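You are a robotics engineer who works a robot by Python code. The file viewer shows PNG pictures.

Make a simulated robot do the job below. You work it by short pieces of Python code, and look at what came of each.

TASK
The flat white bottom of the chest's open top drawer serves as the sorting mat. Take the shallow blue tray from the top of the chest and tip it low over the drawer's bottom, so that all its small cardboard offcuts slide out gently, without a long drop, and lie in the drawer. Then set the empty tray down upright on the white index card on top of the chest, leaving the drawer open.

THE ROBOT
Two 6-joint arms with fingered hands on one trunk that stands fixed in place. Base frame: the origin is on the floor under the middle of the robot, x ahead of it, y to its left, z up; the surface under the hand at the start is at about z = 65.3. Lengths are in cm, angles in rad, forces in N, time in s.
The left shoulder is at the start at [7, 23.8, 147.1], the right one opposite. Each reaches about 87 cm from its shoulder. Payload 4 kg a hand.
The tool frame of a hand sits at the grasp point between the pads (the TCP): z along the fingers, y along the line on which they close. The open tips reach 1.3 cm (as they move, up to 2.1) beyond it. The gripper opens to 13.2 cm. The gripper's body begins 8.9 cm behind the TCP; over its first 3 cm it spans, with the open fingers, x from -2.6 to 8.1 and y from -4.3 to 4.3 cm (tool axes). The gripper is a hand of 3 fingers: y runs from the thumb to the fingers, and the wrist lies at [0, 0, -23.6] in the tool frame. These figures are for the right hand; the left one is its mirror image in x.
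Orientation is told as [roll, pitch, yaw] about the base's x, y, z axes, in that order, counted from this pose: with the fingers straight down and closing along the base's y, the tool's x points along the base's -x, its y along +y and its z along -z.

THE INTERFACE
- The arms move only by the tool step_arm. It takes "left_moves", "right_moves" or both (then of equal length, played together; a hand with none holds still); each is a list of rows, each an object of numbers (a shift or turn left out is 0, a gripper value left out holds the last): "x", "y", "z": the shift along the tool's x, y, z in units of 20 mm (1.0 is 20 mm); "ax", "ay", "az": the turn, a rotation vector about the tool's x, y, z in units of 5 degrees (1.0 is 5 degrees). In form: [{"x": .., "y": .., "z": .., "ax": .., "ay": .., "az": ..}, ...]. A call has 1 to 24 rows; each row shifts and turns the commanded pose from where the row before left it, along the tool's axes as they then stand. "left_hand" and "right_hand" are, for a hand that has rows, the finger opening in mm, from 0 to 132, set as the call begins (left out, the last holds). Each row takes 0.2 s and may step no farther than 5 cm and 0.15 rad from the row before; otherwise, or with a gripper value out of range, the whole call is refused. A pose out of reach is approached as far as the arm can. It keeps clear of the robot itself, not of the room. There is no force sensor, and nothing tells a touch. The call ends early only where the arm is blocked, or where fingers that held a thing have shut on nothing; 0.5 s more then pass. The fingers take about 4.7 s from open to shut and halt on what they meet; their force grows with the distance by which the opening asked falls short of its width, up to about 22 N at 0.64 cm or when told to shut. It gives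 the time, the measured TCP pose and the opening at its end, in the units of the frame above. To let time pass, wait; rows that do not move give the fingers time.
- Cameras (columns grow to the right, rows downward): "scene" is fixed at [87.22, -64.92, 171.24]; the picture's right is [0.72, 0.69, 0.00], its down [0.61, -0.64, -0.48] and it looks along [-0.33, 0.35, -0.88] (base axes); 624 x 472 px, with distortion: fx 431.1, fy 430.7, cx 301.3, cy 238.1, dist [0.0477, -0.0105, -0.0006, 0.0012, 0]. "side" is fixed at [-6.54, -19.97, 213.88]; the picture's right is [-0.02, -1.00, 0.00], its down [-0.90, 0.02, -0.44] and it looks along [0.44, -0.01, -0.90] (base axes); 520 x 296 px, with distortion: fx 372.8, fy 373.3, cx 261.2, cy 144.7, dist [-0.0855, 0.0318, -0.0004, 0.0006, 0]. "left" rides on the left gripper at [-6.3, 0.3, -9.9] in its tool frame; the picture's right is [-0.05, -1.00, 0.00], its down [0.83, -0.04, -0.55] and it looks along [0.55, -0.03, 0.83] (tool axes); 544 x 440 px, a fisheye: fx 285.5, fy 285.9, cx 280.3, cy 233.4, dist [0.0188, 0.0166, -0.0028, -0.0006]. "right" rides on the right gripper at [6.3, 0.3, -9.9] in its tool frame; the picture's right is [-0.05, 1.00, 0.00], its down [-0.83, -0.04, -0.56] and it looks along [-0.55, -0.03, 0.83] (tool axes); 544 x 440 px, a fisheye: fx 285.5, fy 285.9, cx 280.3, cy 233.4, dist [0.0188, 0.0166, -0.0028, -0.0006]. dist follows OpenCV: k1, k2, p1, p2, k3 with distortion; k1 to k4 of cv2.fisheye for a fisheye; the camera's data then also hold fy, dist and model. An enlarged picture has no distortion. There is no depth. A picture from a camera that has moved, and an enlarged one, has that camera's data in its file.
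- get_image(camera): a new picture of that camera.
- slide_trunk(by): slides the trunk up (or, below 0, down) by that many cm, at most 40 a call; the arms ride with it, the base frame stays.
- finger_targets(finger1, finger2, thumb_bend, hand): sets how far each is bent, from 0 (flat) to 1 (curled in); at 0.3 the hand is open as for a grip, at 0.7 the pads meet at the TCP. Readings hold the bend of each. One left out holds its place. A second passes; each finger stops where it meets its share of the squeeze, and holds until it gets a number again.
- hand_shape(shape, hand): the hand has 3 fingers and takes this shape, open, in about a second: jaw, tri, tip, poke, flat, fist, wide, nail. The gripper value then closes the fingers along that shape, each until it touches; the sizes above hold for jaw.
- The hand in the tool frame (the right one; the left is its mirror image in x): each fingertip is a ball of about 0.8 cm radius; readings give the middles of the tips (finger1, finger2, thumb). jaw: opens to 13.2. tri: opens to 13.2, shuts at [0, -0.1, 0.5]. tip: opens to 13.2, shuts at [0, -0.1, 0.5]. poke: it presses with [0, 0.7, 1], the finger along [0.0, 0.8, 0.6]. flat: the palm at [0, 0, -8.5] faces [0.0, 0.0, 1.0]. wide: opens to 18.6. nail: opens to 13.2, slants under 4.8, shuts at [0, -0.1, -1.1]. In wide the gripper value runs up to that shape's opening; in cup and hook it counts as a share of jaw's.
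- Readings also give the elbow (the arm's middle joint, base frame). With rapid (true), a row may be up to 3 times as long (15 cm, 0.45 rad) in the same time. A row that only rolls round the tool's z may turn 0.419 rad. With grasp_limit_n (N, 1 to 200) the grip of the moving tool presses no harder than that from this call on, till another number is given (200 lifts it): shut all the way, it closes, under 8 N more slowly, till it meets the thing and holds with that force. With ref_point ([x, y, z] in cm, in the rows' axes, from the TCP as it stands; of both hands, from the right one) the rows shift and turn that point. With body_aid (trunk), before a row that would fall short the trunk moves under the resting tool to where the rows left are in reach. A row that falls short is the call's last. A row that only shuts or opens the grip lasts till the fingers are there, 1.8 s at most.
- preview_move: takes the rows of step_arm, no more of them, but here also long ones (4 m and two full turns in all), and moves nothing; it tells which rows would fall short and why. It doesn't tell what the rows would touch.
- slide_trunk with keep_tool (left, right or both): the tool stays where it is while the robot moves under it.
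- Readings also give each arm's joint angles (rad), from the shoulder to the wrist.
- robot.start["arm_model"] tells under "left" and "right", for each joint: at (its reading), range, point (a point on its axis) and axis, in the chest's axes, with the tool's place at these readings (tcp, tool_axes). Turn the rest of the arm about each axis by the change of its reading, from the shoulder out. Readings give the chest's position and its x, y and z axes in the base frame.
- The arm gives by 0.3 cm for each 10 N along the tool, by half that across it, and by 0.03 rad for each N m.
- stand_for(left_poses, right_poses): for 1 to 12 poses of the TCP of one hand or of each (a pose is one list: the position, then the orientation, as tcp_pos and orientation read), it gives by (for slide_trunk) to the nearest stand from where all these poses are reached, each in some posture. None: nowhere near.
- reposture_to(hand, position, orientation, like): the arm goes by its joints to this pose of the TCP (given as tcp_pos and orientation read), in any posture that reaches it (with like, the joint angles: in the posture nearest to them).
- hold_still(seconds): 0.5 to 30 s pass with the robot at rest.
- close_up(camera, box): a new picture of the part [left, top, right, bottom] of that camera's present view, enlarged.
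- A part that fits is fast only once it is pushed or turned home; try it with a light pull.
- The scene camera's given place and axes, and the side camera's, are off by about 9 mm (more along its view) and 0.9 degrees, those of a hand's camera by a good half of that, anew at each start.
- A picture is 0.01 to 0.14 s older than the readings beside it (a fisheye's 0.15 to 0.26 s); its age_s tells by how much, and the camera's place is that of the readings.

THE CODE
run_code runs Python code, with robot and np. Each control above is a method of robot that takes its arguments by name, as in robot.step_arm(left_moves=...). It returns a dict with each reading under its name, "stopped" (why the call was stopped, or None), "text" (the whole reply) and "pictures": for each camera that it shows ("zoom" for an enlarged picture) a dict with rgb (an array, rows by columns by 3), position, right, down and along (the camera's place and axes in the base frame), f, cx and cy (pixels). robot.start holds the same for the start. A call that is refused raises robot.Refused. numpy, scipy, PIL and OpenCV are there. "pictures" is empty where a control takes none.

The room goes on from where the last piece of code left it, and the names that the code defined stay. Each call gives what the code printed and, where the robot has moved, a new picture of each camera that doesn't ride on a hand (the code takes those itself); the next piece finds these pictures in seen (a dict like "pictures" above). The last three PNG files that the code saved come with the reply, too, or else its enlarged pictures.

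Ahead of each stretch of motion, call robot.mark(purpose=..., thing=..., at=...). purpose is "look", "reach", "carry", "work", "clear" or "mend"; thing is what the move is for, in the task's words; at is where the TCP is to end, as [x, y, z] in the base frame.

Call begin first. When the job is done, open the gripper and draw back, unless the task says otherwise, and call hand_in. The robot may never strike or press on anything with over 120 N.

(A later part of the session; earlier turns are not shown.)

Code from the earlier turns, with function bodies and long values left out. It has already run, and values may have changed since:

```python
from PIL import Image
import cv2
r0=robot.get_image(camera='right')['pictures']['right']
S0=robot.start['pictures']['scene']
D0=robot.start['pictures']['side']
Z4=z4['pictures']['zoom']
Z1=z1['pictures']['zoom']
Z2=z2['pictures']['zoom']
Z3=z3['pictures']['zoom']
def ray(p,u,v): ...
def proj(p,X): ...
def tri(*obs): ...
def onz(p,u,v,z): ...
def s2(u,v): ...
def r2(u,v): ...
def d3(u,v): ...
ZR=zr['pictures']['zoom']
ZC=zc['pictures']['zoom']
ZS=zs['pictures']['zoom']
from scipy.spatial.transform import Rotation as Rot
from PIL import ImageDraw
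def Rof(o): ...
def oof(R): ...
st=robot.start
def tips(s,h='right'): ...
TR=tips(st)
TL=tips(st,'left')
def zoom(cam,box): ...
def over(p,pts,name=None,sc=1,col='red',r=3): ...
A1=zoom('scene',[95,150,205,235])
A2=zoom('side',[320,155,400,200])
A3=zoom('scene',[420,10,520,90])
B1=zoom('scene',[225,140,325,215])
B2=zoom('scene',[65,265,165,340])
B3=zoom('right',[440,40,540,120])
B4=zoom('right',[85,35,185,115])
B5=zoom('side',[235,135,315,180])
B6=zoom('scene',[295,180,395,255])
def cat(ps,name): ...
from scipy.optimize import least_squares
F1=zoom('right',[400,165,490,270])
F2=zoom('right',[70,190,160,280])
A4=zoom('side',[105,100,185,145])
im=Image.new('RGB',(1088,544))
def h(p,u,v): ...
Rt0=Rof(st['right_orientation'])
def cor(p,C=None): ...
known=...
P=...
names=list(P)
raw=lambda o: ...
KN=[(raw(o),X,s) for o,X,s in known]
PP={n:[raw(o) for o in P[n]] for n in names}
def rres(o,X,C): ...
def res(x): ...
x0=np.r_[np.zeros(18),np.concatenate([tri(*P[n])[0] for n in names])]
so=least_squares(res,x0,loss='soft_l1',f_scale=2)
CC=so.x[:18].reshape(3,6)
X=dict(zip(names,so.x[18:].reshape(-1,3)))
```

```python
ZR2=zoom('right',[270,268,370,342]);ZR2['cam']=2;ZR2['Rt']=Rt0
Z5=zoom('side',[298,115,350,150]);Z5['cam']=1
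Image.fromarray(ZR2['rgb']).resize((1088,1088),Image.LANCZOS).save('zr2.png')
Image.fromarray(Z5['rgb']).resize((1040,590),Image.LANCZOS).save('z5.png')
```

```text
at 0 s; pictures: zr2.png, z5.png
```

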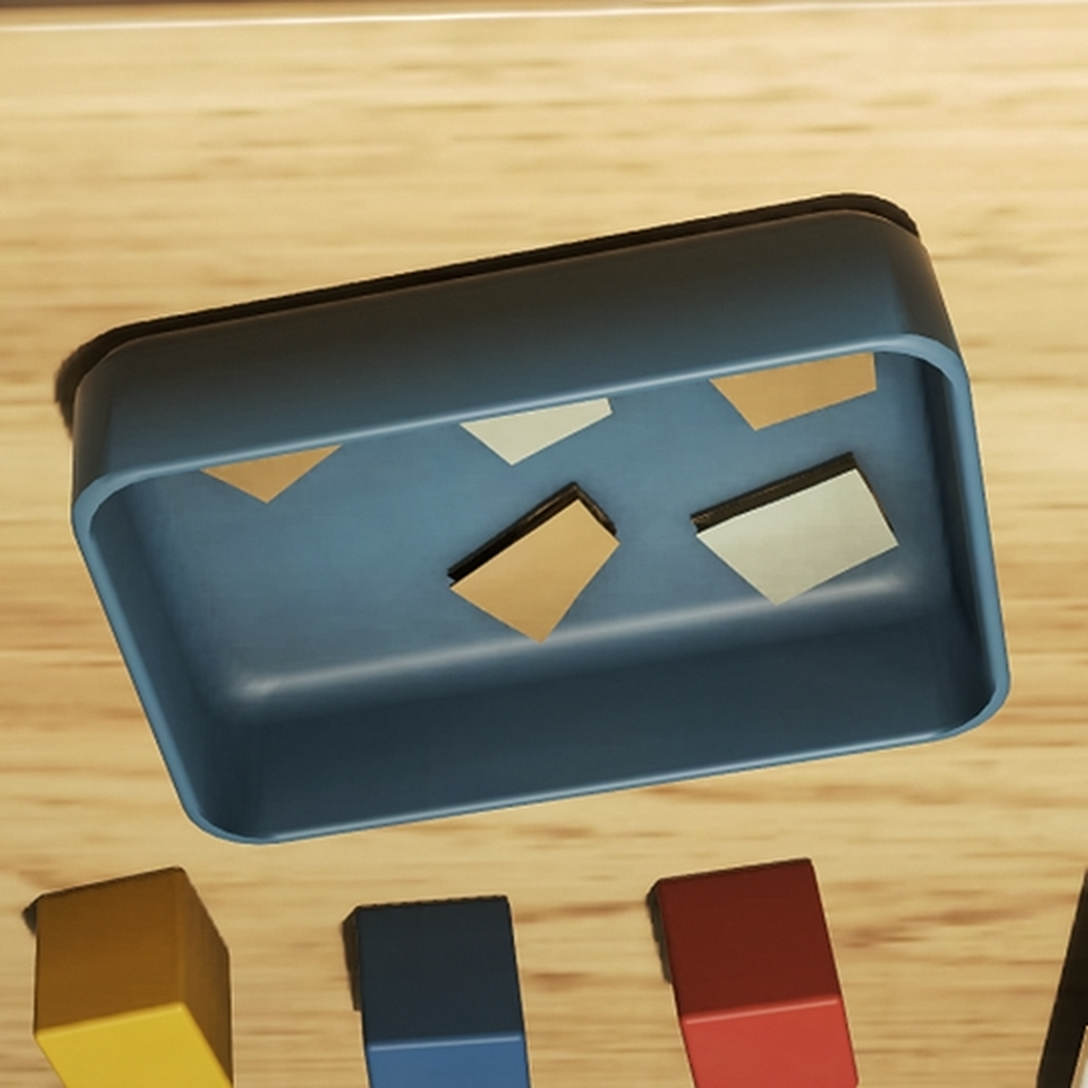

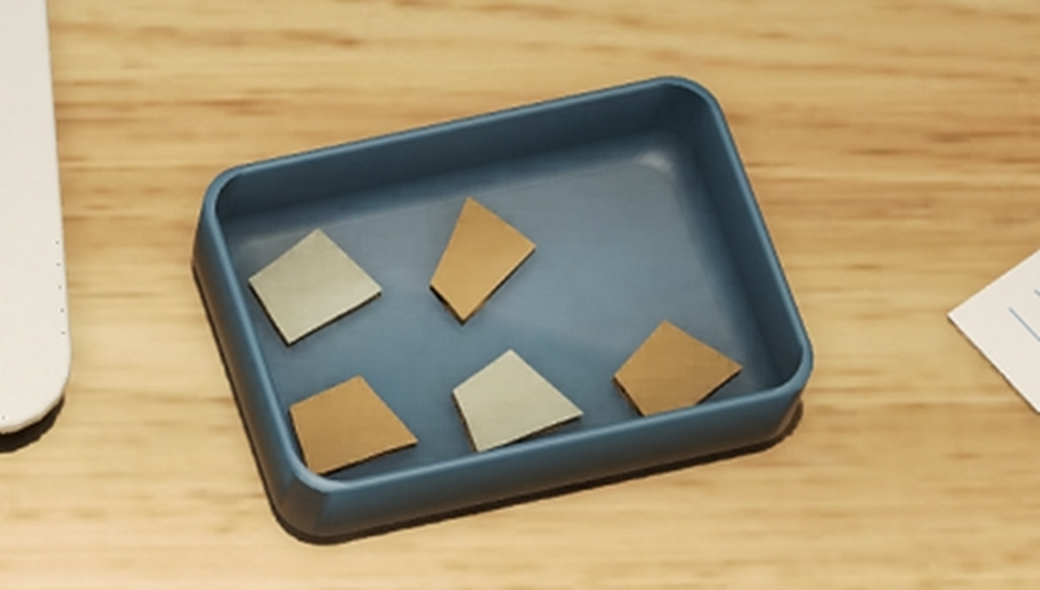

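```python
# rim centre-line samples: sides near(-x), far(+x), left(+y), right(-y)
rim={'n':[h(ZR2,200,459),h(ZR2,800,356),h(Z5,400,475),h(Z5,740,402),h(Z1,530,229),h(Z1,330,521)],
     'f':[h(ZR2,350,826),h(ZR2,900,741),h(Z5,300,155),h(Z5,620,89),h(Z1,850,410),h(Z1,660,702)],
     'l':[h(ZR2,967,420),h(ZR2,997,650),h(Z5,222,250),h(Z5,283,440),h(Z1,660,187),h(Z1,840,293)],
     'r':[h(ZR2,100,580),h(ZR2,178,770),h(Z5,728,140),h(Z5,792,310),h(Z1,350,634),h(Z1,540,753))]}
def rres2(x):
    cx,cy,zt,th,W,L=x;ex=np.array([np.cos(th),np.sin(th)]);ey=np.array([-ex[1],ex[0]]);r=[]
    for k,os in rim.items():
        for p,u,v in os:
            o,d=ray(cor(p),u,v);q=(o+d*(zt-o[2])/d[2])[:2]-[cx,cy]
            r.append({'n':q@ex+W/2,'f':q@ex-W/2,'l':q@ey-L/2,'r':q@ey+L/2}[k])
    return r
s=least_squares(rres2,[63,-47,82.5,.2,9,13]);print(s.x,np.round(s.fun,2))
TRAY=s.x
def rrect(W,L,r,z,n=6):
    pts=[]
    for sx,sy,a0 in[(1,1,0),(-1,1,90),(-1,-1,180),(1,-1,270)]:
        for a in np.radians(np.linspace(a0,a0+90,n)): pts.append([sx*(W/2-r)+r*np.cos(a),sy*(L/2-r)+r*np.sin(a),z])
    return np.array(pts)
def lines(p,polys,sc=1):
    im=Image.fromarray(p['rgb']);im=im.resize((im.width*sc,im.height*sc),Image.LANCZOS);d=ImageDraw.Draw(im)
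    for pts,c in polys:
        q=(proj(cor(p),np.vstack([pts,pts[:1]]))+.5)*sc-.5;d.line([tuple(a) for a in q],fill=c)
    return im
Rz=lambda a:Rot.from_euler('z',a).as_matrix()
c0=np.array([TRAY[0],TRAY[1],0]);Rtr=Rz(TRAY[3])
top=rrect(TRAY[4],TRAY[5],1.1,TRAY[2])@Rtr.T+c0;bot=rrect(TRAY[4]+.25,TRAY[5]+.25,1.2,80.0)@Rtr.T+c0
for p,n in[(ZR2,'zr2'),(Z5,'z5'),(Z1,'z1')]: lines(p,[(top,'red'),(bot,'lime')],2).save(n+'.png')
```

```text
Traceback (most recent call last):
  File "code9", line 6
    'r':[h(ZR2,100,580),h(ZR2,178,770),h(Z5,728,140),h(Z5,792,310),h(Z1,350,634),h(Z1,540,753))]}
                                                                                              ^
SyntaxError: closing parenthesis ')' does not match opening parenthesis '['
at 0 s; pictures: none, as the robot has not moved
```

```python
rim={'n':[h(ZR2,200,459),h(ZR2,800,356),h(Z5,400,475),h(Z5,740,402),h(Z1,530,229),h(Z1,330,521)],
     'f':[h(ZR2,350,826),h(ZR2,900,741),h(Z5,300,155),h(Z5,620,89),h(Z1,850,410),h(Z1,660,702)],
     'l':[h(ZR2,967,420),h(ZR2,997,650),h(Z5,222,250),h(Z5,283,440),h(Z1,660,187),h(Z1,840,293)],
     'r':[h(ZR2,100,580),h(ZR2,178,770),h(Z5,728,140),h(Z5,792,310),h(Z1,350,634),h(Z1,540,753)]}
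def rres2(x):
    cx,cy,zt,th,W,L=x;ex=np.array([np.cos(th),np.sin(th)]);ey=np.array([-ex[1],ex[0]]);r=[]
    for k,os in rim.items():
        for p,u,v in os:
            o,d=ray(cor(p),u,v);q=(o+d*(zt-o[2])/d[2])[:2]-[cx,cy]
            r.append({'n':q@ex+W/2,'f':q@ex-W/2,'l':q@ey-L/2,'r':q@ey+L/2}[k])
    return r
s=least_squares(rres2,[63,-47,82.5,.2,9,13]);print(s.x,np.round(s.fun,2))
TRAY=s.x
def rrect(W,L,r,z,n=6):
    pts=[]
    for sx,sy,a0 in[(1,1,0),(-1,1,90),(-1,-1,180),(1,-1,270)]:
        for a in np.radians(np.linspace(a0,a0+90,n)): pts.append([sx*(W/2-r)+r*np.cos(a),sy*(L/2-r)+r*np.sin(a),z])
    return np.array(pts)
def lines(p,polys,sc=1):
    im=Image.fromarray(p['rgb']);im=im.resize((im.width*sc,im.height*sc),Image.LANCZOS);d=ImageDraw.Draw(im)
    for pts,c in polys:
        q=(proj(cor(p),np.vstack([pts,pts[:1]]))+.5)*sc-.5;d.line([tuple(a) for a in q],fill=c)
    return im
Rz=lambda a:Rot.from_euler('z',a).as_matrix()
c0=np.array([TRAY[0],TRAY[1],0]);Rtr=Rz(TRAY[3])
top=rrect(TRAY[4],TRAY[5],1.1,TRAY[2])@Rtr.T+c0;bot=rrect(TRAY[4]+.25,TRAY[5]+.25,1.2,80.0)@Rtr.T+c0
for p,n in[(ZR2,'zr2'),(Z5,'z5'),(Z1,'z1')]: lines(p,[(top,'red'),(bot,'lime')],2).save(n+'.png')
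```

```text
[ 62.86012934 -47.20861134  82.67598546   0.21446472   8.73222509
  12.74230098] [-0.02  0.03  0.03 -0.   -0.08  0.05 -0.01  0.01  0.01 -0.04  0.    0.02
  0.03  0.01 -0.07 -0.02  0.03  0.01 -0.01  0.06  0.03  0.03 -0.06 -0.04]
at 0 s; pictures: zr2.png, z5.png, z1.png
```

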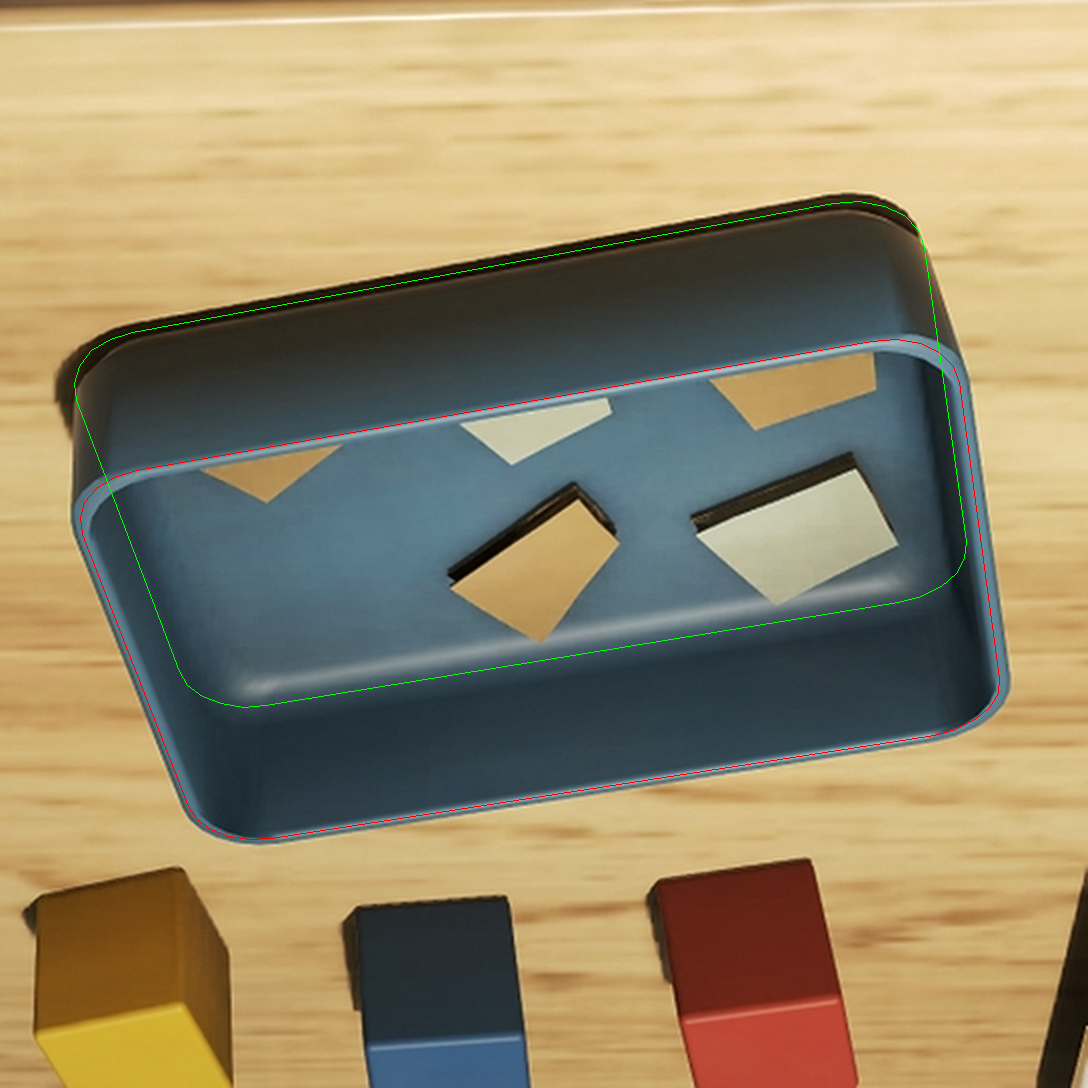

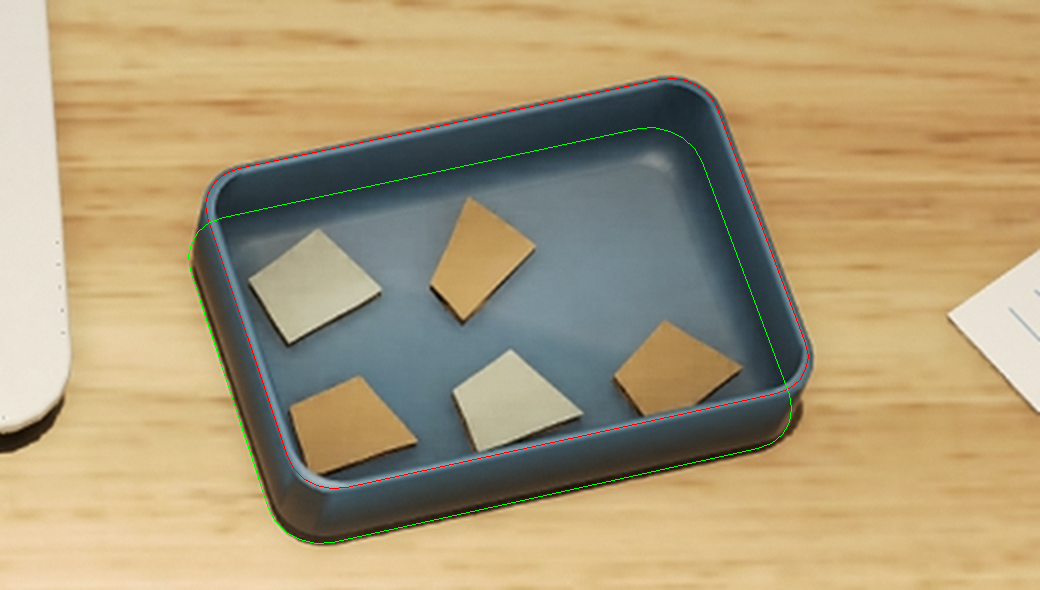

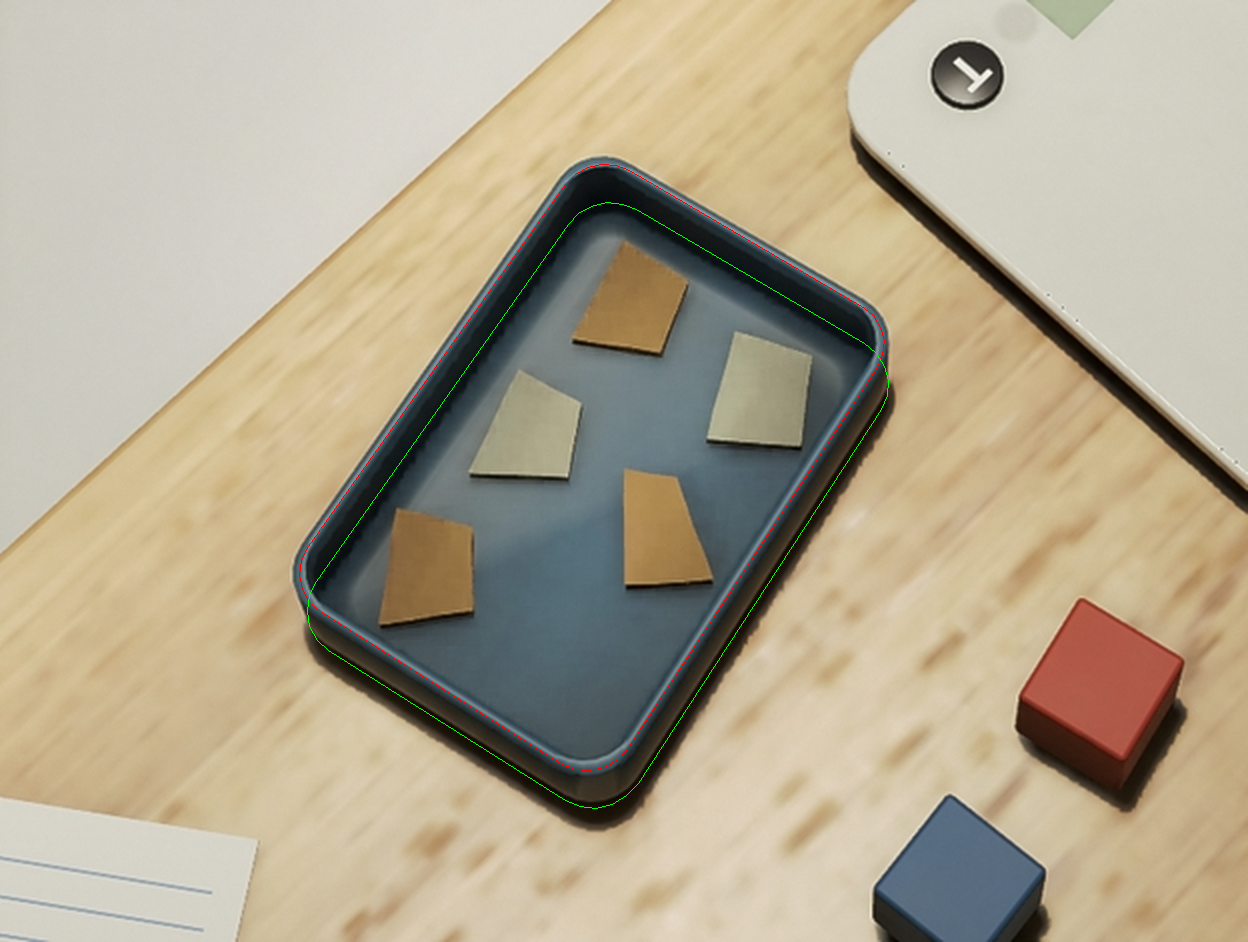

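```python
l0=robot.get_image(camera='left')['pictures']['left']
Image.fromarray(l0['rgb']).resize((1088,880),Image.LANCZOS).save('l0.png')
H1=zoom('scene',[20,40,200,200]);H1['cam']=0
H2=zoom('side',[325,125,445,200]);H2['cam']=1
tcp0=np.array(st['right_tcp_pos'])
ax=np.array([tcp0+Rt0@[0,0,-z] for z in (0,8.5,10,12,14,16,18,20,23.6)])
over(cor(H1),ax,'h1.png',2);over(cor(H2),ax,'h2.png',2)
c=lambda o:(cor(o[0]),)+o[1:]
print('baseboard',onz(*c(r2(291,60)),0),onz(*c(s2(270,940)),0),onz(*c(s2(20,590)),0))
print('table corner',tri(c(s2(1000,622)),c(d3(697,218))),'sponge',tri(c(s2(718,320)),c(d3(662,527))))
print('chest near right corner',onz(cor(ZS),27,345,80))
print('scale',[onz(*c(d3(u,v)),81.8) for u,v in[(765,420),(891,419),(884,283),(765,284)]])
print('cubes',[onz(*c(s2(u,v)),82.5) for u,v in[(661,663),(631,707),(588,740),(555,787)]])
```

```text
baseboard [   8.54 -103.4    -0.  ] [  45.55 -105.19    0.  ] [ -45.62 -103.44    0.  ]
table corner (array([98.19, -9.81, 75.33]), [0.04, 0.04]) sponge (array([47.2 , -4.63, 80.79]), [2.19, 2.19])
chest near right corner [ 53.93 -77.73  80.  ]
scale [array([ 60.24, -19.77,  81.8 ]), array([ 60.04, -36.47,  81.8 ]), array([ 81.51, -36.85,  81.8 ]), array([ 81.67, -20.06,  81.8 ])]
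cubes [array([ 74.55, -42.84,  82.5 ]), array([ 75.45, -48.42,  82.5 ]), array([ 74.59, -53.88,  82.5 ]), array([ 75.43, -59.36,  82.5 ])]
at 0 s; pictures: l0.png, h1.png, h2.png
```

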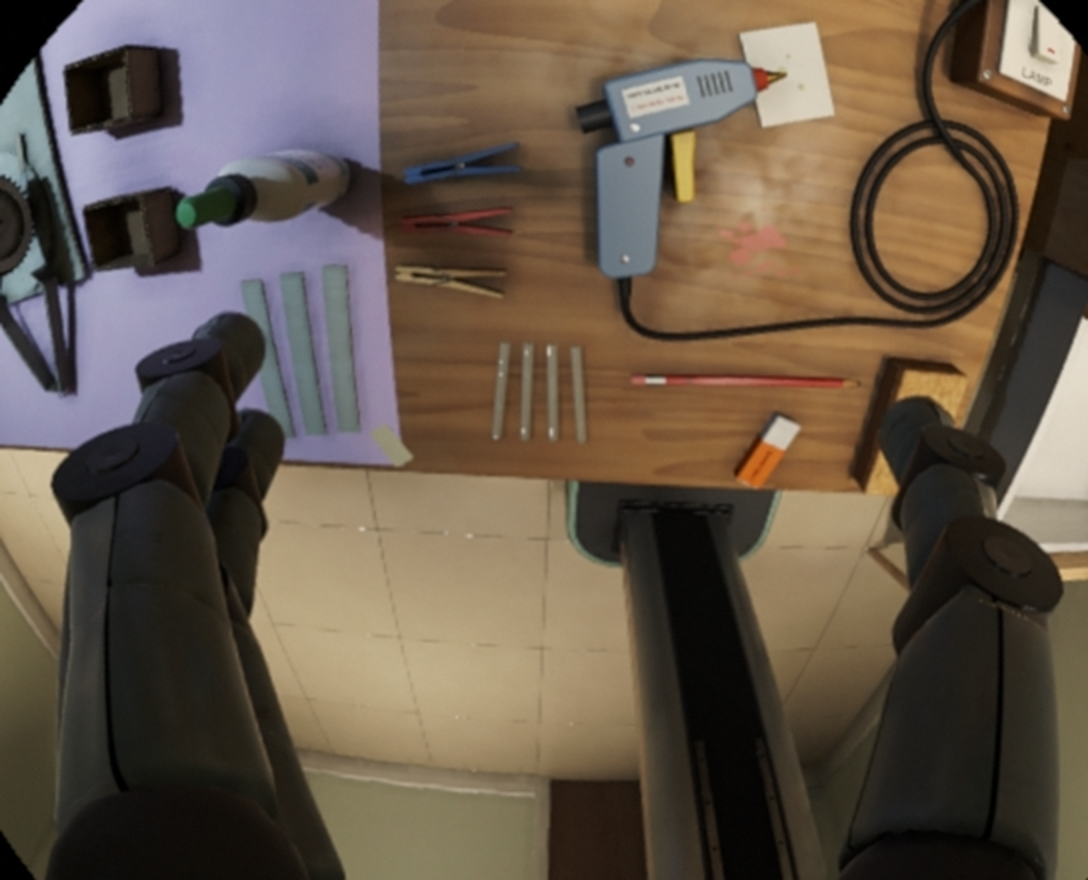

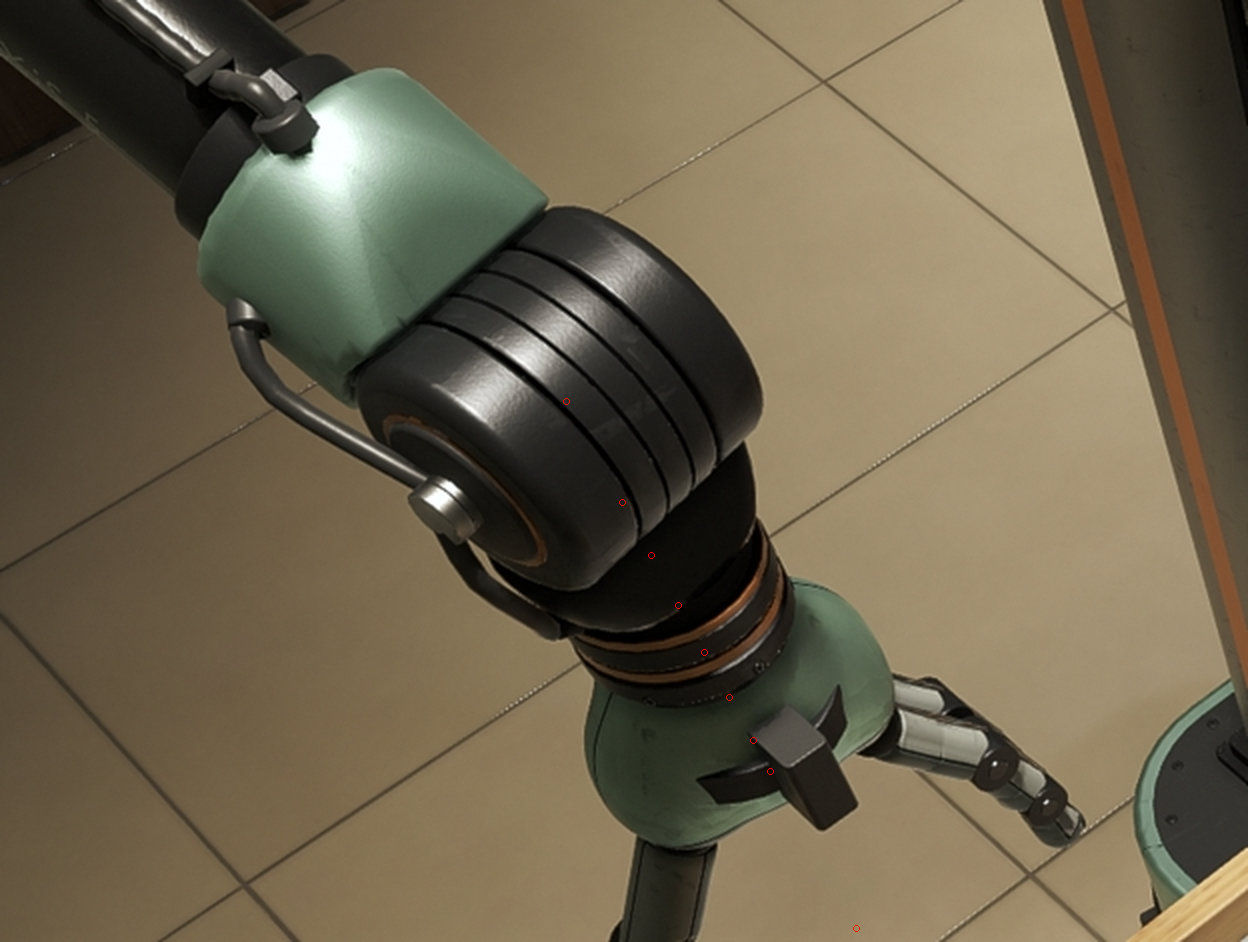

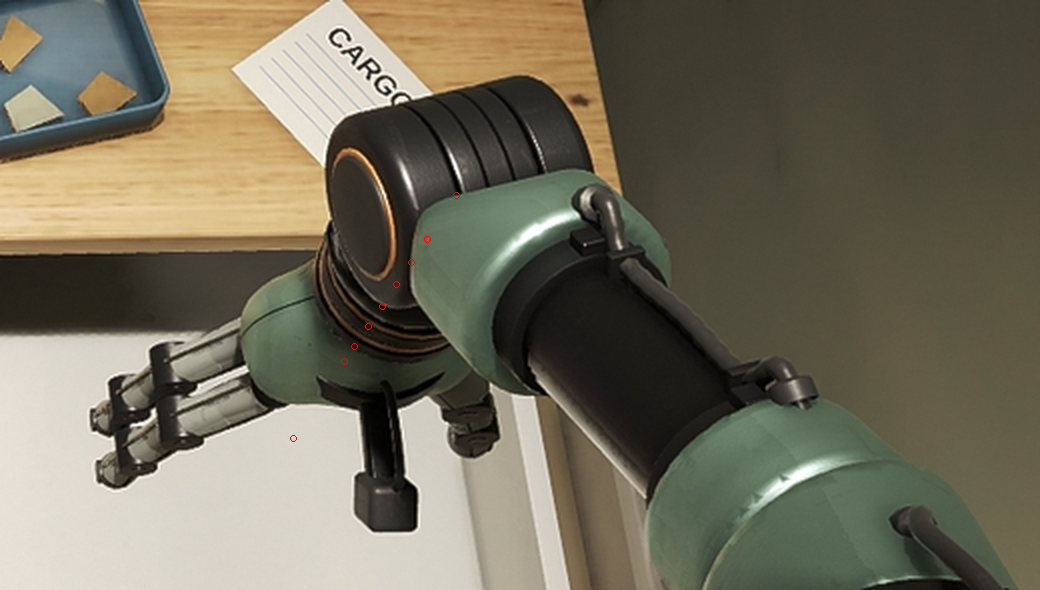

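```python
print('bottle tip',tri((l0,188/2,213/2),c(h(A3,867,675))),'base',onz(l0,350/2,178/2,75.3))
AM=st['arm_model'];CH0=np.array(st['chest position']);CA=np.array(st['chest axes']).T
IDX=[0,1,3,4,5,6]
def fk(q,hand='right',dz=0):
    m=AM[hand];R=np.eye(3);t=np.zeros(3);pts=[]
    for i in range(7):
        p=np.array(m['point'][i]);pts.append(R@p+t)
        if i==2: continue
        a=np.array(m['axis'][i]);a=a/np.linalg.norm(a)
        Ri=cv2.Rodrigues(a*(q[i]-m['at'][i]))[0]
        t=t+R@(p-Ri@p);R=R@Ri
    o=CH0+[0,0,dz]
    return o+CA@(R@np.array(m['tcp'])+t),CA@R@np.array(m['tool_axes']).T,np.array(pts)@CA.T+o
def ik(p,R,q0,hand='right',dz=0):
    rg=np.array(AM[hand]['range'])[IDX]
    def f(x):
        q=np.zeros(7);q[IDX]=x;a,B,_=fk(q,hand,dz)
        return np.r_[a-p,20*Rot.from_matrix(B@R.T).as_rotvec()]
    s=least_squares(f,np.clip(np.array(q0)[IDX],rg[:,0]+1e-4,rg[:,1]-1e-4),bounds=(rg[:,0],rg[:,1]),max_nfev=40)
    q=np.zeros(7);q[IDX]=s.x;return q,np.linalg.norm(s.fun)
q0=np.array(st['right_joint angles']);print(fk(q0)[0],fk(q0)[2][3])
def Rhp(head,pitch):
    # tool z along heading, pitched down; camera (tool x) on top at pitch 0
    hd,pt=np.radians([head,pitch]);u=np.array([np.cos(hd),np.sin(hd),0]);w=np.array([0,0,1.])
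    z=u*np.cos(pt)-w*np.sin(pt);x=u*np.sin(pt)+w*np.cos(pt)
    return np.array([x,np.cross(z,x),z]).T
def allik(p,R,dz,n=40):
    rg=np.array(AM['right']['range']);out=[];rs=np.random.RandomState(0)
    for k in range(n):
        q,e=ik(p,R,rs.uniform(rg[:,0],rg[:,1]),dz=dz)
        if e<.05 and all(np.abs(q-o).max()>.05 for o in out): out.append(q)
    return out
HG=np.degrees(TRAY[3])-90;AL=32
ug=np.array([np.cos(np.radians(HG)),np.sin(np.radians(HG)),0])
pg=np.array([TRAY[0],TRAY[1],82.2])-2.5*ug
for nm,p,R in[('grasp',pg,Rhp(HG,AL)),('pourA',[41,-43,75],Rhp(-90,AL+130)),('pourB',[42,-54,75],Rhp(100,AL+130)),('place',[58.9,-62.9,82.2],Rhp(-60,AL)),('place aligned',[58.07,-66.5,82.2],Rhp(35,AL))]:
    for dz in(-20,-33):
        print(nm,dz,[(q.round(2).tolist(),fk(q,dz=dz)[2][3].round(0).tolist()) for q in allik(np.array(p),R,dz,25)])
```

```text
bottle tip (array([57.92, 38.54, 91.11]), [0.32, 0.32]) base [57.57 37.24 75.3 ]
[ 34.09187333 -52.53172867 102.02035525] [  8.06290797 -55.75503237 143.41729991]
grasp -20 [([0.59, 0.03, 0.0, 0.84, 2.13, 1.3, -0.0], [27.0, -25.0, 102.0])]
grasp -33 [([0.58, 0.03, 0.0, 1.28, 2.19, 1.54, -0.36], [27.0, -25.0, 89.0]), ([0.58, 0.03, 0.0, 1.28, -0.95, -1.54, 2.78], [27.0, -25.0, 89.0])]
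pourA -20 []
pourA -33 []
pourB -20 [([-0.02, 0.18, 0.0, 1.25, -1.15, -1.25, 0.26], [9.0, -30.0, 95.0]), ([-0.02, 0.18, 0.0, 1.25, 1.99, 1.25, -2.88], [9.0, -30.0, 95.0])]
pourB -33 [([-0.11, 0.28, 0.0, 1.76, -0.97, -1.47, -0.1], [6.0, -33.0, 83.0])]
place -20 [([0.31, 0.46, 0.0, 1.11, 2.65, 0.91, -0.34], [19.0, -38.0, 101.0]), ([0.31, 0.46, 0.0, 1.11, -0.49, -0.91, 2.8], [19.0, -38.0, 101.0])]
place -33 [([0.31, 0.61, 0.0, 1.48, -0.26, -1.23, 2.61], [18.0, -42.0, 90.0])]
place aligned -20 []
place aligned -33 []
at 0 s; pictures: none, as the robot has not moved
```

```python
from scipy.interpolate import PchipInterpolator as PC
AL=36;DZ=-20
def Rt(head,pitch,roll): return Rhp(head,pitch)@Rz(np.radians(roll))
# tray frame: u along the length away from the wrist, v, n up; origin at the middle of its underside
Rtray0=Rz(np.radians(HG));ptray0=np.array([TRAY[0],TRAY[1],79.97])
Rg=Rt(HG,AL,0)
pg=ptray0-2.5*ug+[0,0,2.0]-Rg[:,2]*1.2
Rrel=Rg.T@Rtray0;prel=Rg.T@(ptray0-pg)
TP=np.vstack([rrect(13,9,1.2,0),rrect(13,9,1.2,2.7)])
def traypts(p,R): return p+(prel+TP@Rrel.T)@R.T
boxes={'chest':([53.7,-77.8,77.4],[99.3,-16.1,80]),'floor':([27,-73,60],[70,-21,65.3]),'front':([24.8,-76.5,62],[26.6,-17.2,77.3]),'fwall':([26.6,-73.4,62],[27.8,-20.3,74.2]),
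 'lwall':([26.6,-21.55,62],[70,-20.3,74.2]),'rwall':([26.6,-73.4,62],[70,-72.2,74.2]),'scale':([60,-36.9,80],[81.7,-19.7,82]),'cubes':([73,-61,80],[77,-41,82.6]),'table':([38,-10,70],[99,90,79]),'wall':([-50,-120,0],[120,-103,250])}
def bd(pts,b):
    lo,hi=map(np.array,b);d=np.maximum(lo-pts,pts-hi);return np.linalg.norm(np.maximum(d,0),axis=1)+np.minimum(d.max(1),0)
HS=np.array([[x,y,z,1.0] for x in(-1.2,1.2) for y,z in[(5.6,-1),(5.6,-3.5),(4.5,-6)]]+[[0,-y,z,1.0] for y,z in[(5.6,-1),(5.6,-3.5),(4.5,-6)]]+[[0,y,-11.3,2.9] for y in(-2,0,2)]+[[0,0,-15,3.3],[0,0,-18.5,4],[0,0,-23.6,6],[6.6,0,-10.4,1.9],[-4.5,0,-12.5,1.5]])
def clear(p,R,q,dz,tray=True):
    J=fk(q,dz=dz)[2]
    parts={'hand':(p+HS[:,:3]@R.T,HS[:,3]),'fore':(np.linspace(J[4],J[5],10),5.0),'elb':(np.linspace(J[3],J[4],4),6.5)}
    if tray: parts['tray']=(traypts(p,R),0)
    out={}
    for k,(pts,r) in parts.items():
        d,n=min((float((bd(pts,b)-r).min()),n) for n,b in boxes.items());out[k]=(round(d,1),n)
    return out
def lip_pose(head,pitch,roll,lx,ly,low):
    R=Rt(head,pitch,roll);lip=R@(prel+Rrel@[6.5,0,2.7]);zl=traypts(np.zeros(3),R)[:,2].min()
    return np.array([lx-lip[0],ly-lip[1],low-zl]),R
def report(poses,q,dz,tray=True,every=1):
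    for i,(p,R) in enumerate(poses):
        q,e=ik(p,R,q,dz=dz);g=(R@Rrel).T@[0,0,-1]
        if i%every==0 or i==len(poses)-1 or e>.05: print(i,p.round(1),'tilt',round(np.degrees(np.arccos(np.clip(-g[2],-1,1)))),'g',g[:2].round(2),q[IDX].round(2),round(e,2),clear(p,R,q,dz,tray))
    return q
qg,e=ik(pg,Rg,[0.59,0.03,0,0.84,2.13,1.3,0],dz=DZ)
keys=[(pg+[0,0,6],Rg),(pg,Rg)]+[lip_pose(*k) for k in[(HG,36,0,42,-57,83),(HG,50,-5,42,-58,68),(HG,58,-45,42,-58,67),(HG,60,-90,42,-58,67),(HG,60,-135,42,-58,67),(HG,54,-170,42,-58,66.8),(HG,40,-178,42,-58,66.8),(HG,25,-180,42,-58,67),(HG,15,-180,42,-58,67.3),(HG,9,-180,42,-58,67.8)]]
report(keys,qg,DZ)
cardc=np.mean([X[k] for k in('cA','cB','cC','cD')],0);print(cardc)
def place_pose(head,dzz=0):
    Rw=Rz(np.radians(head));R=Rw@Rrel.T;return cardc+[0,0,dzz]-R@prel,R
report([place_pose(hh) for hh in(HG,-65,-55,-45,-30,-10,10,20,35)],qg,DZ)
```

```text
0 [ 62.1 -43.8  88.7] tilt 0 g [-0. -0.] [ 0.56  0.03  1.15  2.25  1.47 -0.24] 0.0 {'hand': (7.3, 'chest'), 'fore': (15.7, 'scale'), 'elb': (17.3, 'front'), 'tray': (5.1, 'scale')}
1 [ 62.1 -43.8  82.7] tilt 0 g [-0. -0.] [ 0.57  0.03  0.93  2.22  1.35 -0.08] 0.0 {'hand': (1.3, 'chest'), 'fore': (9.7, 'scale'), 'elb': (16.5, 'front'), 'tray': (-0.0, 'chest')}
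2 [ 39.9 -47.3  85.7] tilt 0 g [-0. -0.] [-0.18  0.21  1.97  2.43  1.59 -0.25] 0.0 {'hand': (9.6, 'chest'), 'fore': (14.4, 'front'), 'elb': (13.8, 'front'), 'tray': (8.1, 'chest')}
3 [ 39.4 -48.7  73.2] tilt 14 g [0.24 0.06] [-0.16  0.32  1.66  2.76  1.39 -0.18] 0.0 {'hand': (4.6, 'fwall'), 'fore': (9.8, 'front'), 'elb': (12.1, 'front'), 'tray': (2.7, 'floor')}
4 [ 36.3 -51.3  75.2] tilt 37 g [0.47 0.37] [-0.25  0.42  1.76  2.86  1.46 -0.85] 2.81 {'hand': (4.5, 'front'), 'fore': (11.2, 'front'), 'elb': (14.6, 'front'), 'tray': (1.7, 'floor')}
5 [ 35.4 -55.3  77.2] tilt 59 g [0.7 0.5] [-0.26  0.5   1.76  2.86  1.47 -1.6 ] 5.12 {'hand': (5.6, 'fwall'), 'fore': (11.7, 'front'), 'elb': (15.5, 'front'), 'tray': (1.7, 'floor')}
6 [ 37.9 -58.4  77.9] tilt 77 g [0.91 0.35] [-0.15  0.52  1.63  2.86  1.45 -2.43] 5.86 {'hand': (4.9, 'fwall'), 'fore': (12.1, 'front'), 'elb': (13.9, 'front'), 'tray': (1.7, 'floor')}
7 [ 41.  -58.1  77.1] tilt 90 g [0.99 0.1 ] [-0.11  0.51  1.57  2.86  1.37 -3.  ] 3.47 {'hand': (6.3, 'chest'), 'fore': (11.9, 'front'), 'elb': (13.2, 'front'), 'tray': (1.5, 'floor')}
8 [ 41.3 -55.7  76.6] tilt 104 g [0.97 0.03] [-0.17  0.42  1.59  2.63  1.28 -3.  ] 2.63 {'hand': (6.0, 'chest'), 'fore': (9.3, 'front'), 'elb': (12.7, 'front'), 'tray': (1.5, 'floor')}
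9 [ 41.  -53.3  75.7] tilt 119 g [0.87 0.  ] [-0.11  0.22  1.44  2.17  1.25 -3.  ] 0.38 {'hand': (6.3, 'chest'), 'fore': (5.1, 'front'), 'elb': (9.6, 'front'), 'tray': (1.7, 'floor')}
10 [ 40.7 -51.9  75. ] tilt 129 g [0.78 0.  ] [-0.08  0.13  1.28  1.88  1.25 -2.84] 0.0 {'hand': (4.0, 'front'), 'fore': (1.9, 'front'), 'elb': (8.1, 'front'), 'tray': (2.0, 'floor')}
11 [ 40.5 -51.1  74.8] tilt 135 g [0.71 0.  ] [-0.04  0.1   1.16  1.71  1.27 -2.71] 0.0 {'hand': (2.1, 'lwall'), 'fore': (0.0, 'front'), 'elb': (7.1, 'front'), 'tray': (2.5, 'floor')}
[ 60.12132519 -65.0733803   79.97617659]
0 [ 59.4 -61.7  82.7] tilt 0 g [-0. -0.] [ 0.56  0.36  0.86  2.51  1.14 -0.17] 0.0 {'hand': (1.3, 'chest'), 'fore': (11.5, 'scale'), 'elb': (16.7, 'front'), 'tray': (-0.0, 'chest')}
1 [ 58.7 -61.9  82.7] tilt 0 g [-0. -0.] [ 0.36  0.44  1.12  2.69  1.04 -0.36] 0.0 {'hand': (1.4, 'chest'), 'fore': (11.9, 'chest'), 'elb': (14.2, 'front'), 'tray': (-0.0, 'chest')}
2 [ 58.1 -62.2  82.7] tilt 0 g [-0. -0.] [ 0.24  0.53  1.23  2.85  0.93 -0.48] 0.0 {'hand': (1.5, 'chest'), 'fore': (12.8, 'chest'), 'elb': (13.9, 'front'), 'tray': (-0.0, 'chest')}
3 [ 57.7 -62.6  82.7] tilt 0 g [-0. -0.] [ 0.15  0.57  1.27  2.86  0.78 -0.52] 1.52 {'hand': (1.5, 'chest'), 'fore': (12.7, 'chest'), 'elb': (13.5, 'front'), 'tray': (-0.0, 'chest')}
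4 [ 57.1 -63.3  82.7] tilt 0 g [-0. -0.] [ 0.01  0.66  1.27  2.86  0.47 -0.51] 3.67 {'hand': (1.4, 'chest'), 'fore': (12.8, 'front'), 'elb': (14.3, 'front'), 'tray': (-0.0, 'chest')}
5 [ 56.7 -64.5  82.7] tilt 0 g [-0. -0.] [ 0.04  0.87  1.1   1.31 -0.4   1.09] 0.0 {'hand': (1.3, 'chest'), 'fore': (16.7, 'front'), 'elb': (19.1, 'front'), 'tray': (-0.0, 'chest')}
6 [ 56.7 -65.7  82.7] tilt 0 g [-0. -0.] [ 0.38  0.85  0.57  1.84 -0.85  0.12] 0.0 {'hand': (1.3, 'chest'), 'fore': (17.2, 'front'), 'elb': (19.7, 'front'), 'tray': (-0.0, 'chest')}
7 [ 56.9 -66.3  82.7] tilt 0 g [-0. -0.] [ 0.67  0.83  0.19  1.73 -1.04 -0.18] 1.45 {'hand': (1.3, 'chest'), 'fore': (18.1, 'front'), 'elb': (22.1, 'front'), 'tray': (-0.0, 'chest')}
8 [ 57.3 -67.1  82.7] tilt 0 g [-0. -0.] [ 0.71  0.85  0.19  1.63 -1.14 -0.28] 4.9 {'hand': (1.3, 'chest'), 'fore': (19.3, 'chest'), 'elb': (23.2, 'front'), 'tray': (-0.0, 'chest')}
at 0 s; pictures: none, as the robot has not moved
```

```python
def setgrasp(al,off=2.5):
    global Rg,pg,Rrel,prel
    Rg=Rt(HG,al,0);pg=ptray0-off*ug+[0,0,1.03+1.2*np.cos(np.radians(al))]-Rg[:,2]*1.2
    Rrel=Rg.T@Rtray0;prel=Rg.T@(ptray0-pg)
setgrasp(33,3.0)
for DZ in(-14,-16):
  print('DZ',DZ)
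  report([(pg+[0,0,6],Rg),(pg,Rg),place_pose(-70),place_pose(-55),place_pose(-40)],qg,DZ)
  for hd in(-65,-78,-90):
    print(' head',hd)
    report([lip_pose(*k) for k in[(hd,45,-10,42,-59,68),(hd,52,-90,46,-59,67),(hd,52,-135,45,-59,67),(hd,48,-158,43.5,-59,66.8),(hd,36,-166,43,-59,66.8),(hd,25,-175,43,-59,67),(hd,12,-180,43,-59,67.5)]],qg,DZ)
```

```text
: (18.9, 'front'), 'tray': (1.5, 'floor')}
4 [ 40.1 -56.1  77.1] tilt 110 g [0.92 0.2 ] [-0.23  0.4   1.47  2.53  1.   -2.9 ] 0.0 {'hand': (6.0, 'fwall'), 'fore': (9.8, 'front'), 'elb': (17.9, 'front'), 'tray': (1.5, 'floor')}
5 [ 40.2 -54.2  76.2] tilt 122 g [0.85 0.08] [-0.19  0.26  1.32  2.1   0.96 -2.81] 0.0 {'hand': (3.9, 'front'), 'fore': (4.9, 'front'), 'elb': (15.7, 'front'), 'tray': (1.7, 'floor')}
6 [ 39.9 -52.3  74.9] tilt 135 g [0.71 0.  ] [-0.1   0.15  1.01  1.6   1.02 -2.51] 0.0 {'hand': (-1.7, 'front'), 'fore': (-0.7, 'front'), 'elb': (12.9, 'front'), 'tray': (2.2, 'floor')}
 head -78
0 [ 38.9 -49.2  73.3] tilt 14 g [0.21 0.12] [-0.13  0.23  1.41  2.55  1.2  -0.14] 0.0 {'hand': (4.2, 'fwall'), 'fore': (9.7, 'front'), 'elb': (14.7, 'front'), 'tray': (2.7, 'floor')}
1 [ 39.3 -54.9  77.4] tilt 65 g [0.66 0.62] [-0.14  0.44  1.51  2.86  1.28 -1.62] 0.97 {'hand': (8.5, 'floor'), 'fore': (14.5, 'front'), 'elb': (17.5, 'front'), 'tray': (1.7, 'floor')}
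2 [ 40.6 -57.7  78.2] tilt 86 g [0.9  0.44] [-0.08  0.47  1.43  2.86  1.25 -2.42] 1.64 {'hand': (7.1, 'chest'), 'fore': (14.9, 'front'), 'elb': (17.2, 'front'), 'tray': (1.7, 'floor')}
3 [ 41.  -57.5  77.8] tilt 97 g [0.96 0.25] [-0.08  0.47  1.42  2.86  1.23 -2.82] 0.2 {'hand': (6.2, 'chest'), 'fore': (14.8, 'front'), 'elb': (17.2, 'front'), 'tray': (1.5, 'floor')}
4 [ 40.8 -55.5  77.1] tilt 110 g [0.92 0.2 ] [-0.08  0.32  1.36  2.48  1.19 -2.82] 0.0 {'hand': (6.4, 'chest'), 'fore': (11.1, 'front'), 'elb': (14.9, 'front'), 'tray': (1.5, 'floor')}
5 [ 41.4 -53.7  76.2] tilt 122 g [0.85 0.08] [-0.02  0.19  1.17  2.09  1.15 -2.77] 0.0 {'hand': (6.0, 'chest'), 'fore': (7.3, 'front'), 'elb': (12.5, 'front'), 'tray': (1.7, 'floor')}
6 [ 41.5 -51.7  74.9] tilt 135 g [0.71 0.  ] [ 0.13  0.09  0.77  1.68  1.21 -2.5 ] 0.0 {'hand': (3.4, 'floor'), 'fore': (3.3, 'front'), 'elb': (10.1, 'front'), 'tray': (2.2, 'floor')}
 head -90
0 [ 41.  -48.8  73.3] tilt 14 g [0.21 0.12] [ 0.05  0.18  1.22  2.52  1.32 -0.01] 0.0 {'hand': (6.5, 'fwall'), 'fore': (11.2, 'chest'), 'elb': (12.8, 'front'), 'tray': (2.7, 'floor')}
1 [ 40.3 -53.6  77.4] tilt 65 g [0.66 0.62] [-0.01  0.39  1.42  2.86  1.42 -1.52] 0.08 {'hand': (6.9, 'chest'), 'fore': (15.5, 'front'), 'elb': (16.1, 'front'), 'tray': (1.7, 'floor')}
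2 [ 40.9 -56.8  78.2] tilt 86 g [0.9  0.44] [ 0.03  0.43  1.35  2.86  1.39 -2.32] 0.88 {'hand': (6.9, 'chest'), 'fore': (15.3, 'chest'), 'elb': (16.3, 'front'), 'tray': (1.7, 'floor')}
3 [ 41.4 -57.1  77.8] tilt 97 g [0.96 0.25] [ 0.04  0.42  1.32  2.82  1.36 -2.71] 0.0 {'hand': (5.7, 'chest'), 'fore': (14.7, 'chest'), 'elb': (16.0, 'front'), 'tray': (1.5, 'floor')}
4 [ 41.6 -55.1  77.1] tilt 110 g [0.92 0.2 ] [ 0.08  0.27  1.2   2.44  1.33 -2.72] 0.0 {'hand': (5.4, 'chest'), 'fore': (11.4, 'chest'), 'elb': (13.5, 'front'), 'tray': (1.5, 'floor')}
5 [ 42.5 -53.4  76.2] tilt 122 g [0.85 0.08] [ 0.18  0.16  0.94  2.1   1.3  -2.68] 0.0 {'hand': (4.5, 'chest'), 'fore': (7.8, 'chest'), 'elb': (11.7, 'front'), 'tray': (1.7, 'floor')}
6 [ 43.  -51.6  74.9] tilt 135 g [0.71 0.  ] [ 0.5   0.07  0.19  1.72  1.32 -2.28] 0.38 {'hand': (2.9, 'lwall'), 'fore': (4.3, 'lwall'), 'elb': (13.2, 'front'), 'tray': (2.2, 'floor')}
DZ -16
0 [ 62.  -43.3  88.7] tilt 0 g [0. 0.] [ 0.55  0.    0.99  2.16  1.38 -0.1 ] 0.0 {'hand': (7.2, 'chest'), 'fore': (14.7, 'scale'), 'elb': (20.1, 'front'), 'tray': (5.1, 'scale')}
1 [ 62.  -43.3  82.7] tilt 0 g [0. 0.] [0.63 0.   0.67 2.1  1.25 0.12] 0.0 {'hand': (1.2, 'chest'), 'fore': (8.7, 'scale'), 'elb': (19.7, 'front'), 'tray': (-0.0, 'chest')}
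2 [ 58.8 -61.3  82.7] tilt 0 g [-0.  0.] [ 0.46  0.35  0.85  2.44  0.96 -0.13] 0.0 {'hand': (1.3, 'chest'), 'fore': (10.6, 'chest'), 'elb': (17.1, 'front'), 'tray': (-0.0, 'chest')}
3 [ 57.8 -61.8  82.7] tilt 0 g [0. 0.] [ 0.25  0.46  1.1   2.66  0.79 -0.34] 0.0 {'hand': (1.6, 'chest'), 'fore': (12.2, 'chest'), 'elb': (15.6, 'front'), 'tray': (-0.0, 'chest')}
4 [ 57.1 -62.5  82.7] tilt 0 g [0. 0.] [ 0.11  0.57  1.17  2.86  0.56 -0.52] 0.5 {'hand': (1.6, 'chest'), 'fore': (14.1, 'chest'), 'elb': (16.3, 'front'), 'tray': (-0.0, 'chest')}
 head -65
0 [ 36.8 -50.2  73.3] tilt 14 g [0.21 0.12] [-0.32  0.34  1.62  2.66  1.08 -0.27] 0.0 {'hand': (2.0, 'fwall'), 'fore': (8.1, 'front'), 'elb': (17.9, 'front'), 'tray': (2.7, 'floor')}
1 [ 38.5 -56.5  77.4] tilt 65 g [0.66 0.62] [-0.28  0.53  1.62  2.86  1.15 -1.7 ] 2.47 {'hand': (7.3, 'fwall'), 'fore': (12.3, 'front'), 'elb': (18.8, 'front'), 'tray': (1.7, 'floor')}
2 [ 40.4 -58.7  78.2] tilt 86 g [0.9  0.44] [-0.21  0.54  1.55  2.86  1.13 -2.51] 3.03 {'hand': (6.8, 'fwall'), 'fore': (13.0, 'front'), 'elb': (17.8, 'front'), 'tray': (1.7, 'floor')}
3 [ 40.7 -58.1  77.8] tilt 97 g [0.96 0.25] [-0.22  0.54  1.55  2.86  1.11 -2.9 ] 1.53 {'hand': (6.8, 'chest'), 'fore': (12.8, 'front'), 'elb': (17.9, 'front'), 'tray': (1.5, 'floor')}
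4 [ 40.1 -56.1  77.1] tilt 110 g [0.92 0.2 ] [-0.26  0.43  1.55  2.58  1.05 -2.92] 0.0 {'hand': (6.0, 'fwall'), 'fore': (9.7, 'front'), 'elb': (17.2, 'front'), 'tray': (1.5, 'floor')}
5 [ 40.2 -54.2  76.2] tilt 122 g [0.85 0.08] [-0.23  0.28  1.42  2.15  0.99 -2.87] 0.0 {'hand': (3.9, 'front'), 'fore': (4.9, 'front'), 'elb': (15.0, 'front'), 'tray': (1.7, 'floor')}
6 [ 39.9 -52.3  74.9] tilt 135 g [0.71 0.  ] [-0.15  0.16  1.14  1.66  1.03 -2.6 ] 0.0 {'hand': (-1.7, 'front'), 'fore': (-0.9, 'front'), 'elb': (12.5, 'front'), 'tray': (2.2, 'floor')}
 head -78
0 [ 38.9 -49.2  73.3] tilt 14 g [0.21 0.12] [-0.15  0.24  1.49  2.58  1.25 -0.17] 0.0 {'hand': (4.2, 'fwall'), 'fore': (9.4, 'front'), 'elb': (13.8, 'front'), 'tray': (2.7, 'floor')}
1 [ 39.3 -54.9  77.4] tilt 65 g [0.66 0.62] [-0.15  0.45  1.57  2.86  1.34 -1.63] 1.34 {'hand': (8.5, 'floor'), 'fore': (13.8, 'front'), 'elb': (16.3, 'front'), 'tray': (1.7, 'floor')}
2 [ 40.6 -57.7  78.2] tilt 86 g [0.9  0.44] [-0.09  0.48  1.49  2.86  1.31 -2.43] 2.03 {'hand': (7.1, 'chest'), 'fore': (14.3, 'front'), 'elb': (16.0, 'front'), 'tray': (1.7, 'floor')}
3 [ 41.  -57.5  77.8] tilt 97 g [0.96 0.25] [-0.09  0.49  1.49  2.86  1.29 -2.82] 0.6 {'hand': (6.2, 'chest'), 'fore': (14.1, 'front'), 'elb': (16.0, 'front'), 'tray': (1.5, 'floor')}
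4 [ 40.8 -55.5  77.1] tilt 110 g [0.92 0.2 ] [-0.1   0.34  1.45  2.51  1.24 -2.86] 0.0 {'hand': (6.4, 'chest'), 'fore': (10.6, 'front'), 'elb': (14.0, 'front'), 'tray': (1.5, 'floor')}
5 [ 41.4 -53.7  76.2] tilt 122 g [0.85 0.08] [-0.05  0.2   1.27  2.13  1.19 -2.84] 0.0 {'hand': (6.0, 'chest'), 'fore': (6.8, 'front'), 'elb': (11.5, 'front'), 'tray': (1.7, 'floor')}
6 [ 41.5 -51.7  74.9] tilt 135 g [0.71 0.  ] [ 0.06  0.1   0.94  1.72  1.22 -2.61] 0.0 {'hand': (3.4, 'floor'), 'fore': (2.6, 'front'), 'elb': (8.9, 'front'), 'tray': (2.2, 'floor')}
 head -90
0 [ 41.  -48.8  73.3] tilt 14 g [0.21 0.12] [ 0.03  0.19  1.32  2.54  1.38 -0.05] 0.0 {'hand': (6.5, 'fwall'), 'fore': (10.5, 'front'), 'elb': (11.5, 'front'), 'tray': (2.7, 'floor')}
1 [ 40.3 -53.6  77.4] tilt 65 g [0.66 0.62] [-0.02  0.4   1.49  2.86  1.48 -1.53] 0.4 {'hand': (6.9, 'chest'), 'fore': (14.7, 'front'), 'elb': (14.8, 'front'), 'tray': (1.7, 'floor')}
2 [ 40.9 -56.8  78.2] tilt 86 g [0.9  0.44] [ 0.02  0.44  1.41  2.86  1.45 -2.33] 1.22 {'hand': (6.9, 'chest'), 'fore': (15.0, 'chest'), 'elb': (15.0, 'front'), 'tray': (1.7, 'floor')}
3 [ 41.4 -57.1  77.8] tilt 97 g [0.96 0.25] [ 0.02  0.45  1.4   2.85  1.42 -2.72] 0.0 {'hand': (5.7, 'chest'), 'fore': (14.7, 'chest'), 'elb': (14.9, 'front'), 'tray': (1.5, 'floor')}
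4 [ 41.6 -55.1  77.1] tilt 110 g [0.92 0.2 ] [ 0.05  0.28  1.29  2.47  1.38 -2.77] 0.0 {'hand': (5.4, 'chest'), 'fore': (11.4, 'chest'), 'elb': (12.2, 'front'), 'tray': (1.5, 'floor')}
5 [ 42.5 -53.4  76.2] tilt 122 g [0.85 0.08] [ 0.14  0.16  1.06  2.13  1.35 -2.75] 0.0 {'hand': (4.5, 'chest'), 'fore': (7.8, 'chest'), 'elb': (10.2, 'front'), 'tray': (1.7, 'floor')}
6 [ 43.  -51.6  74.9] tilt 135 g [0.71 0.  ] [ 0.34  0.08  0.55  1.78  1.38 -2.49] 0.0 {'hand': (2.9, 'lwall'), 'fore': (3.9, 'lwall'), 'elb': (9.5, 'front'), 'tray': (2.2, 'floor')}
at 0 s; pictures: none, as the robot has not moved
```

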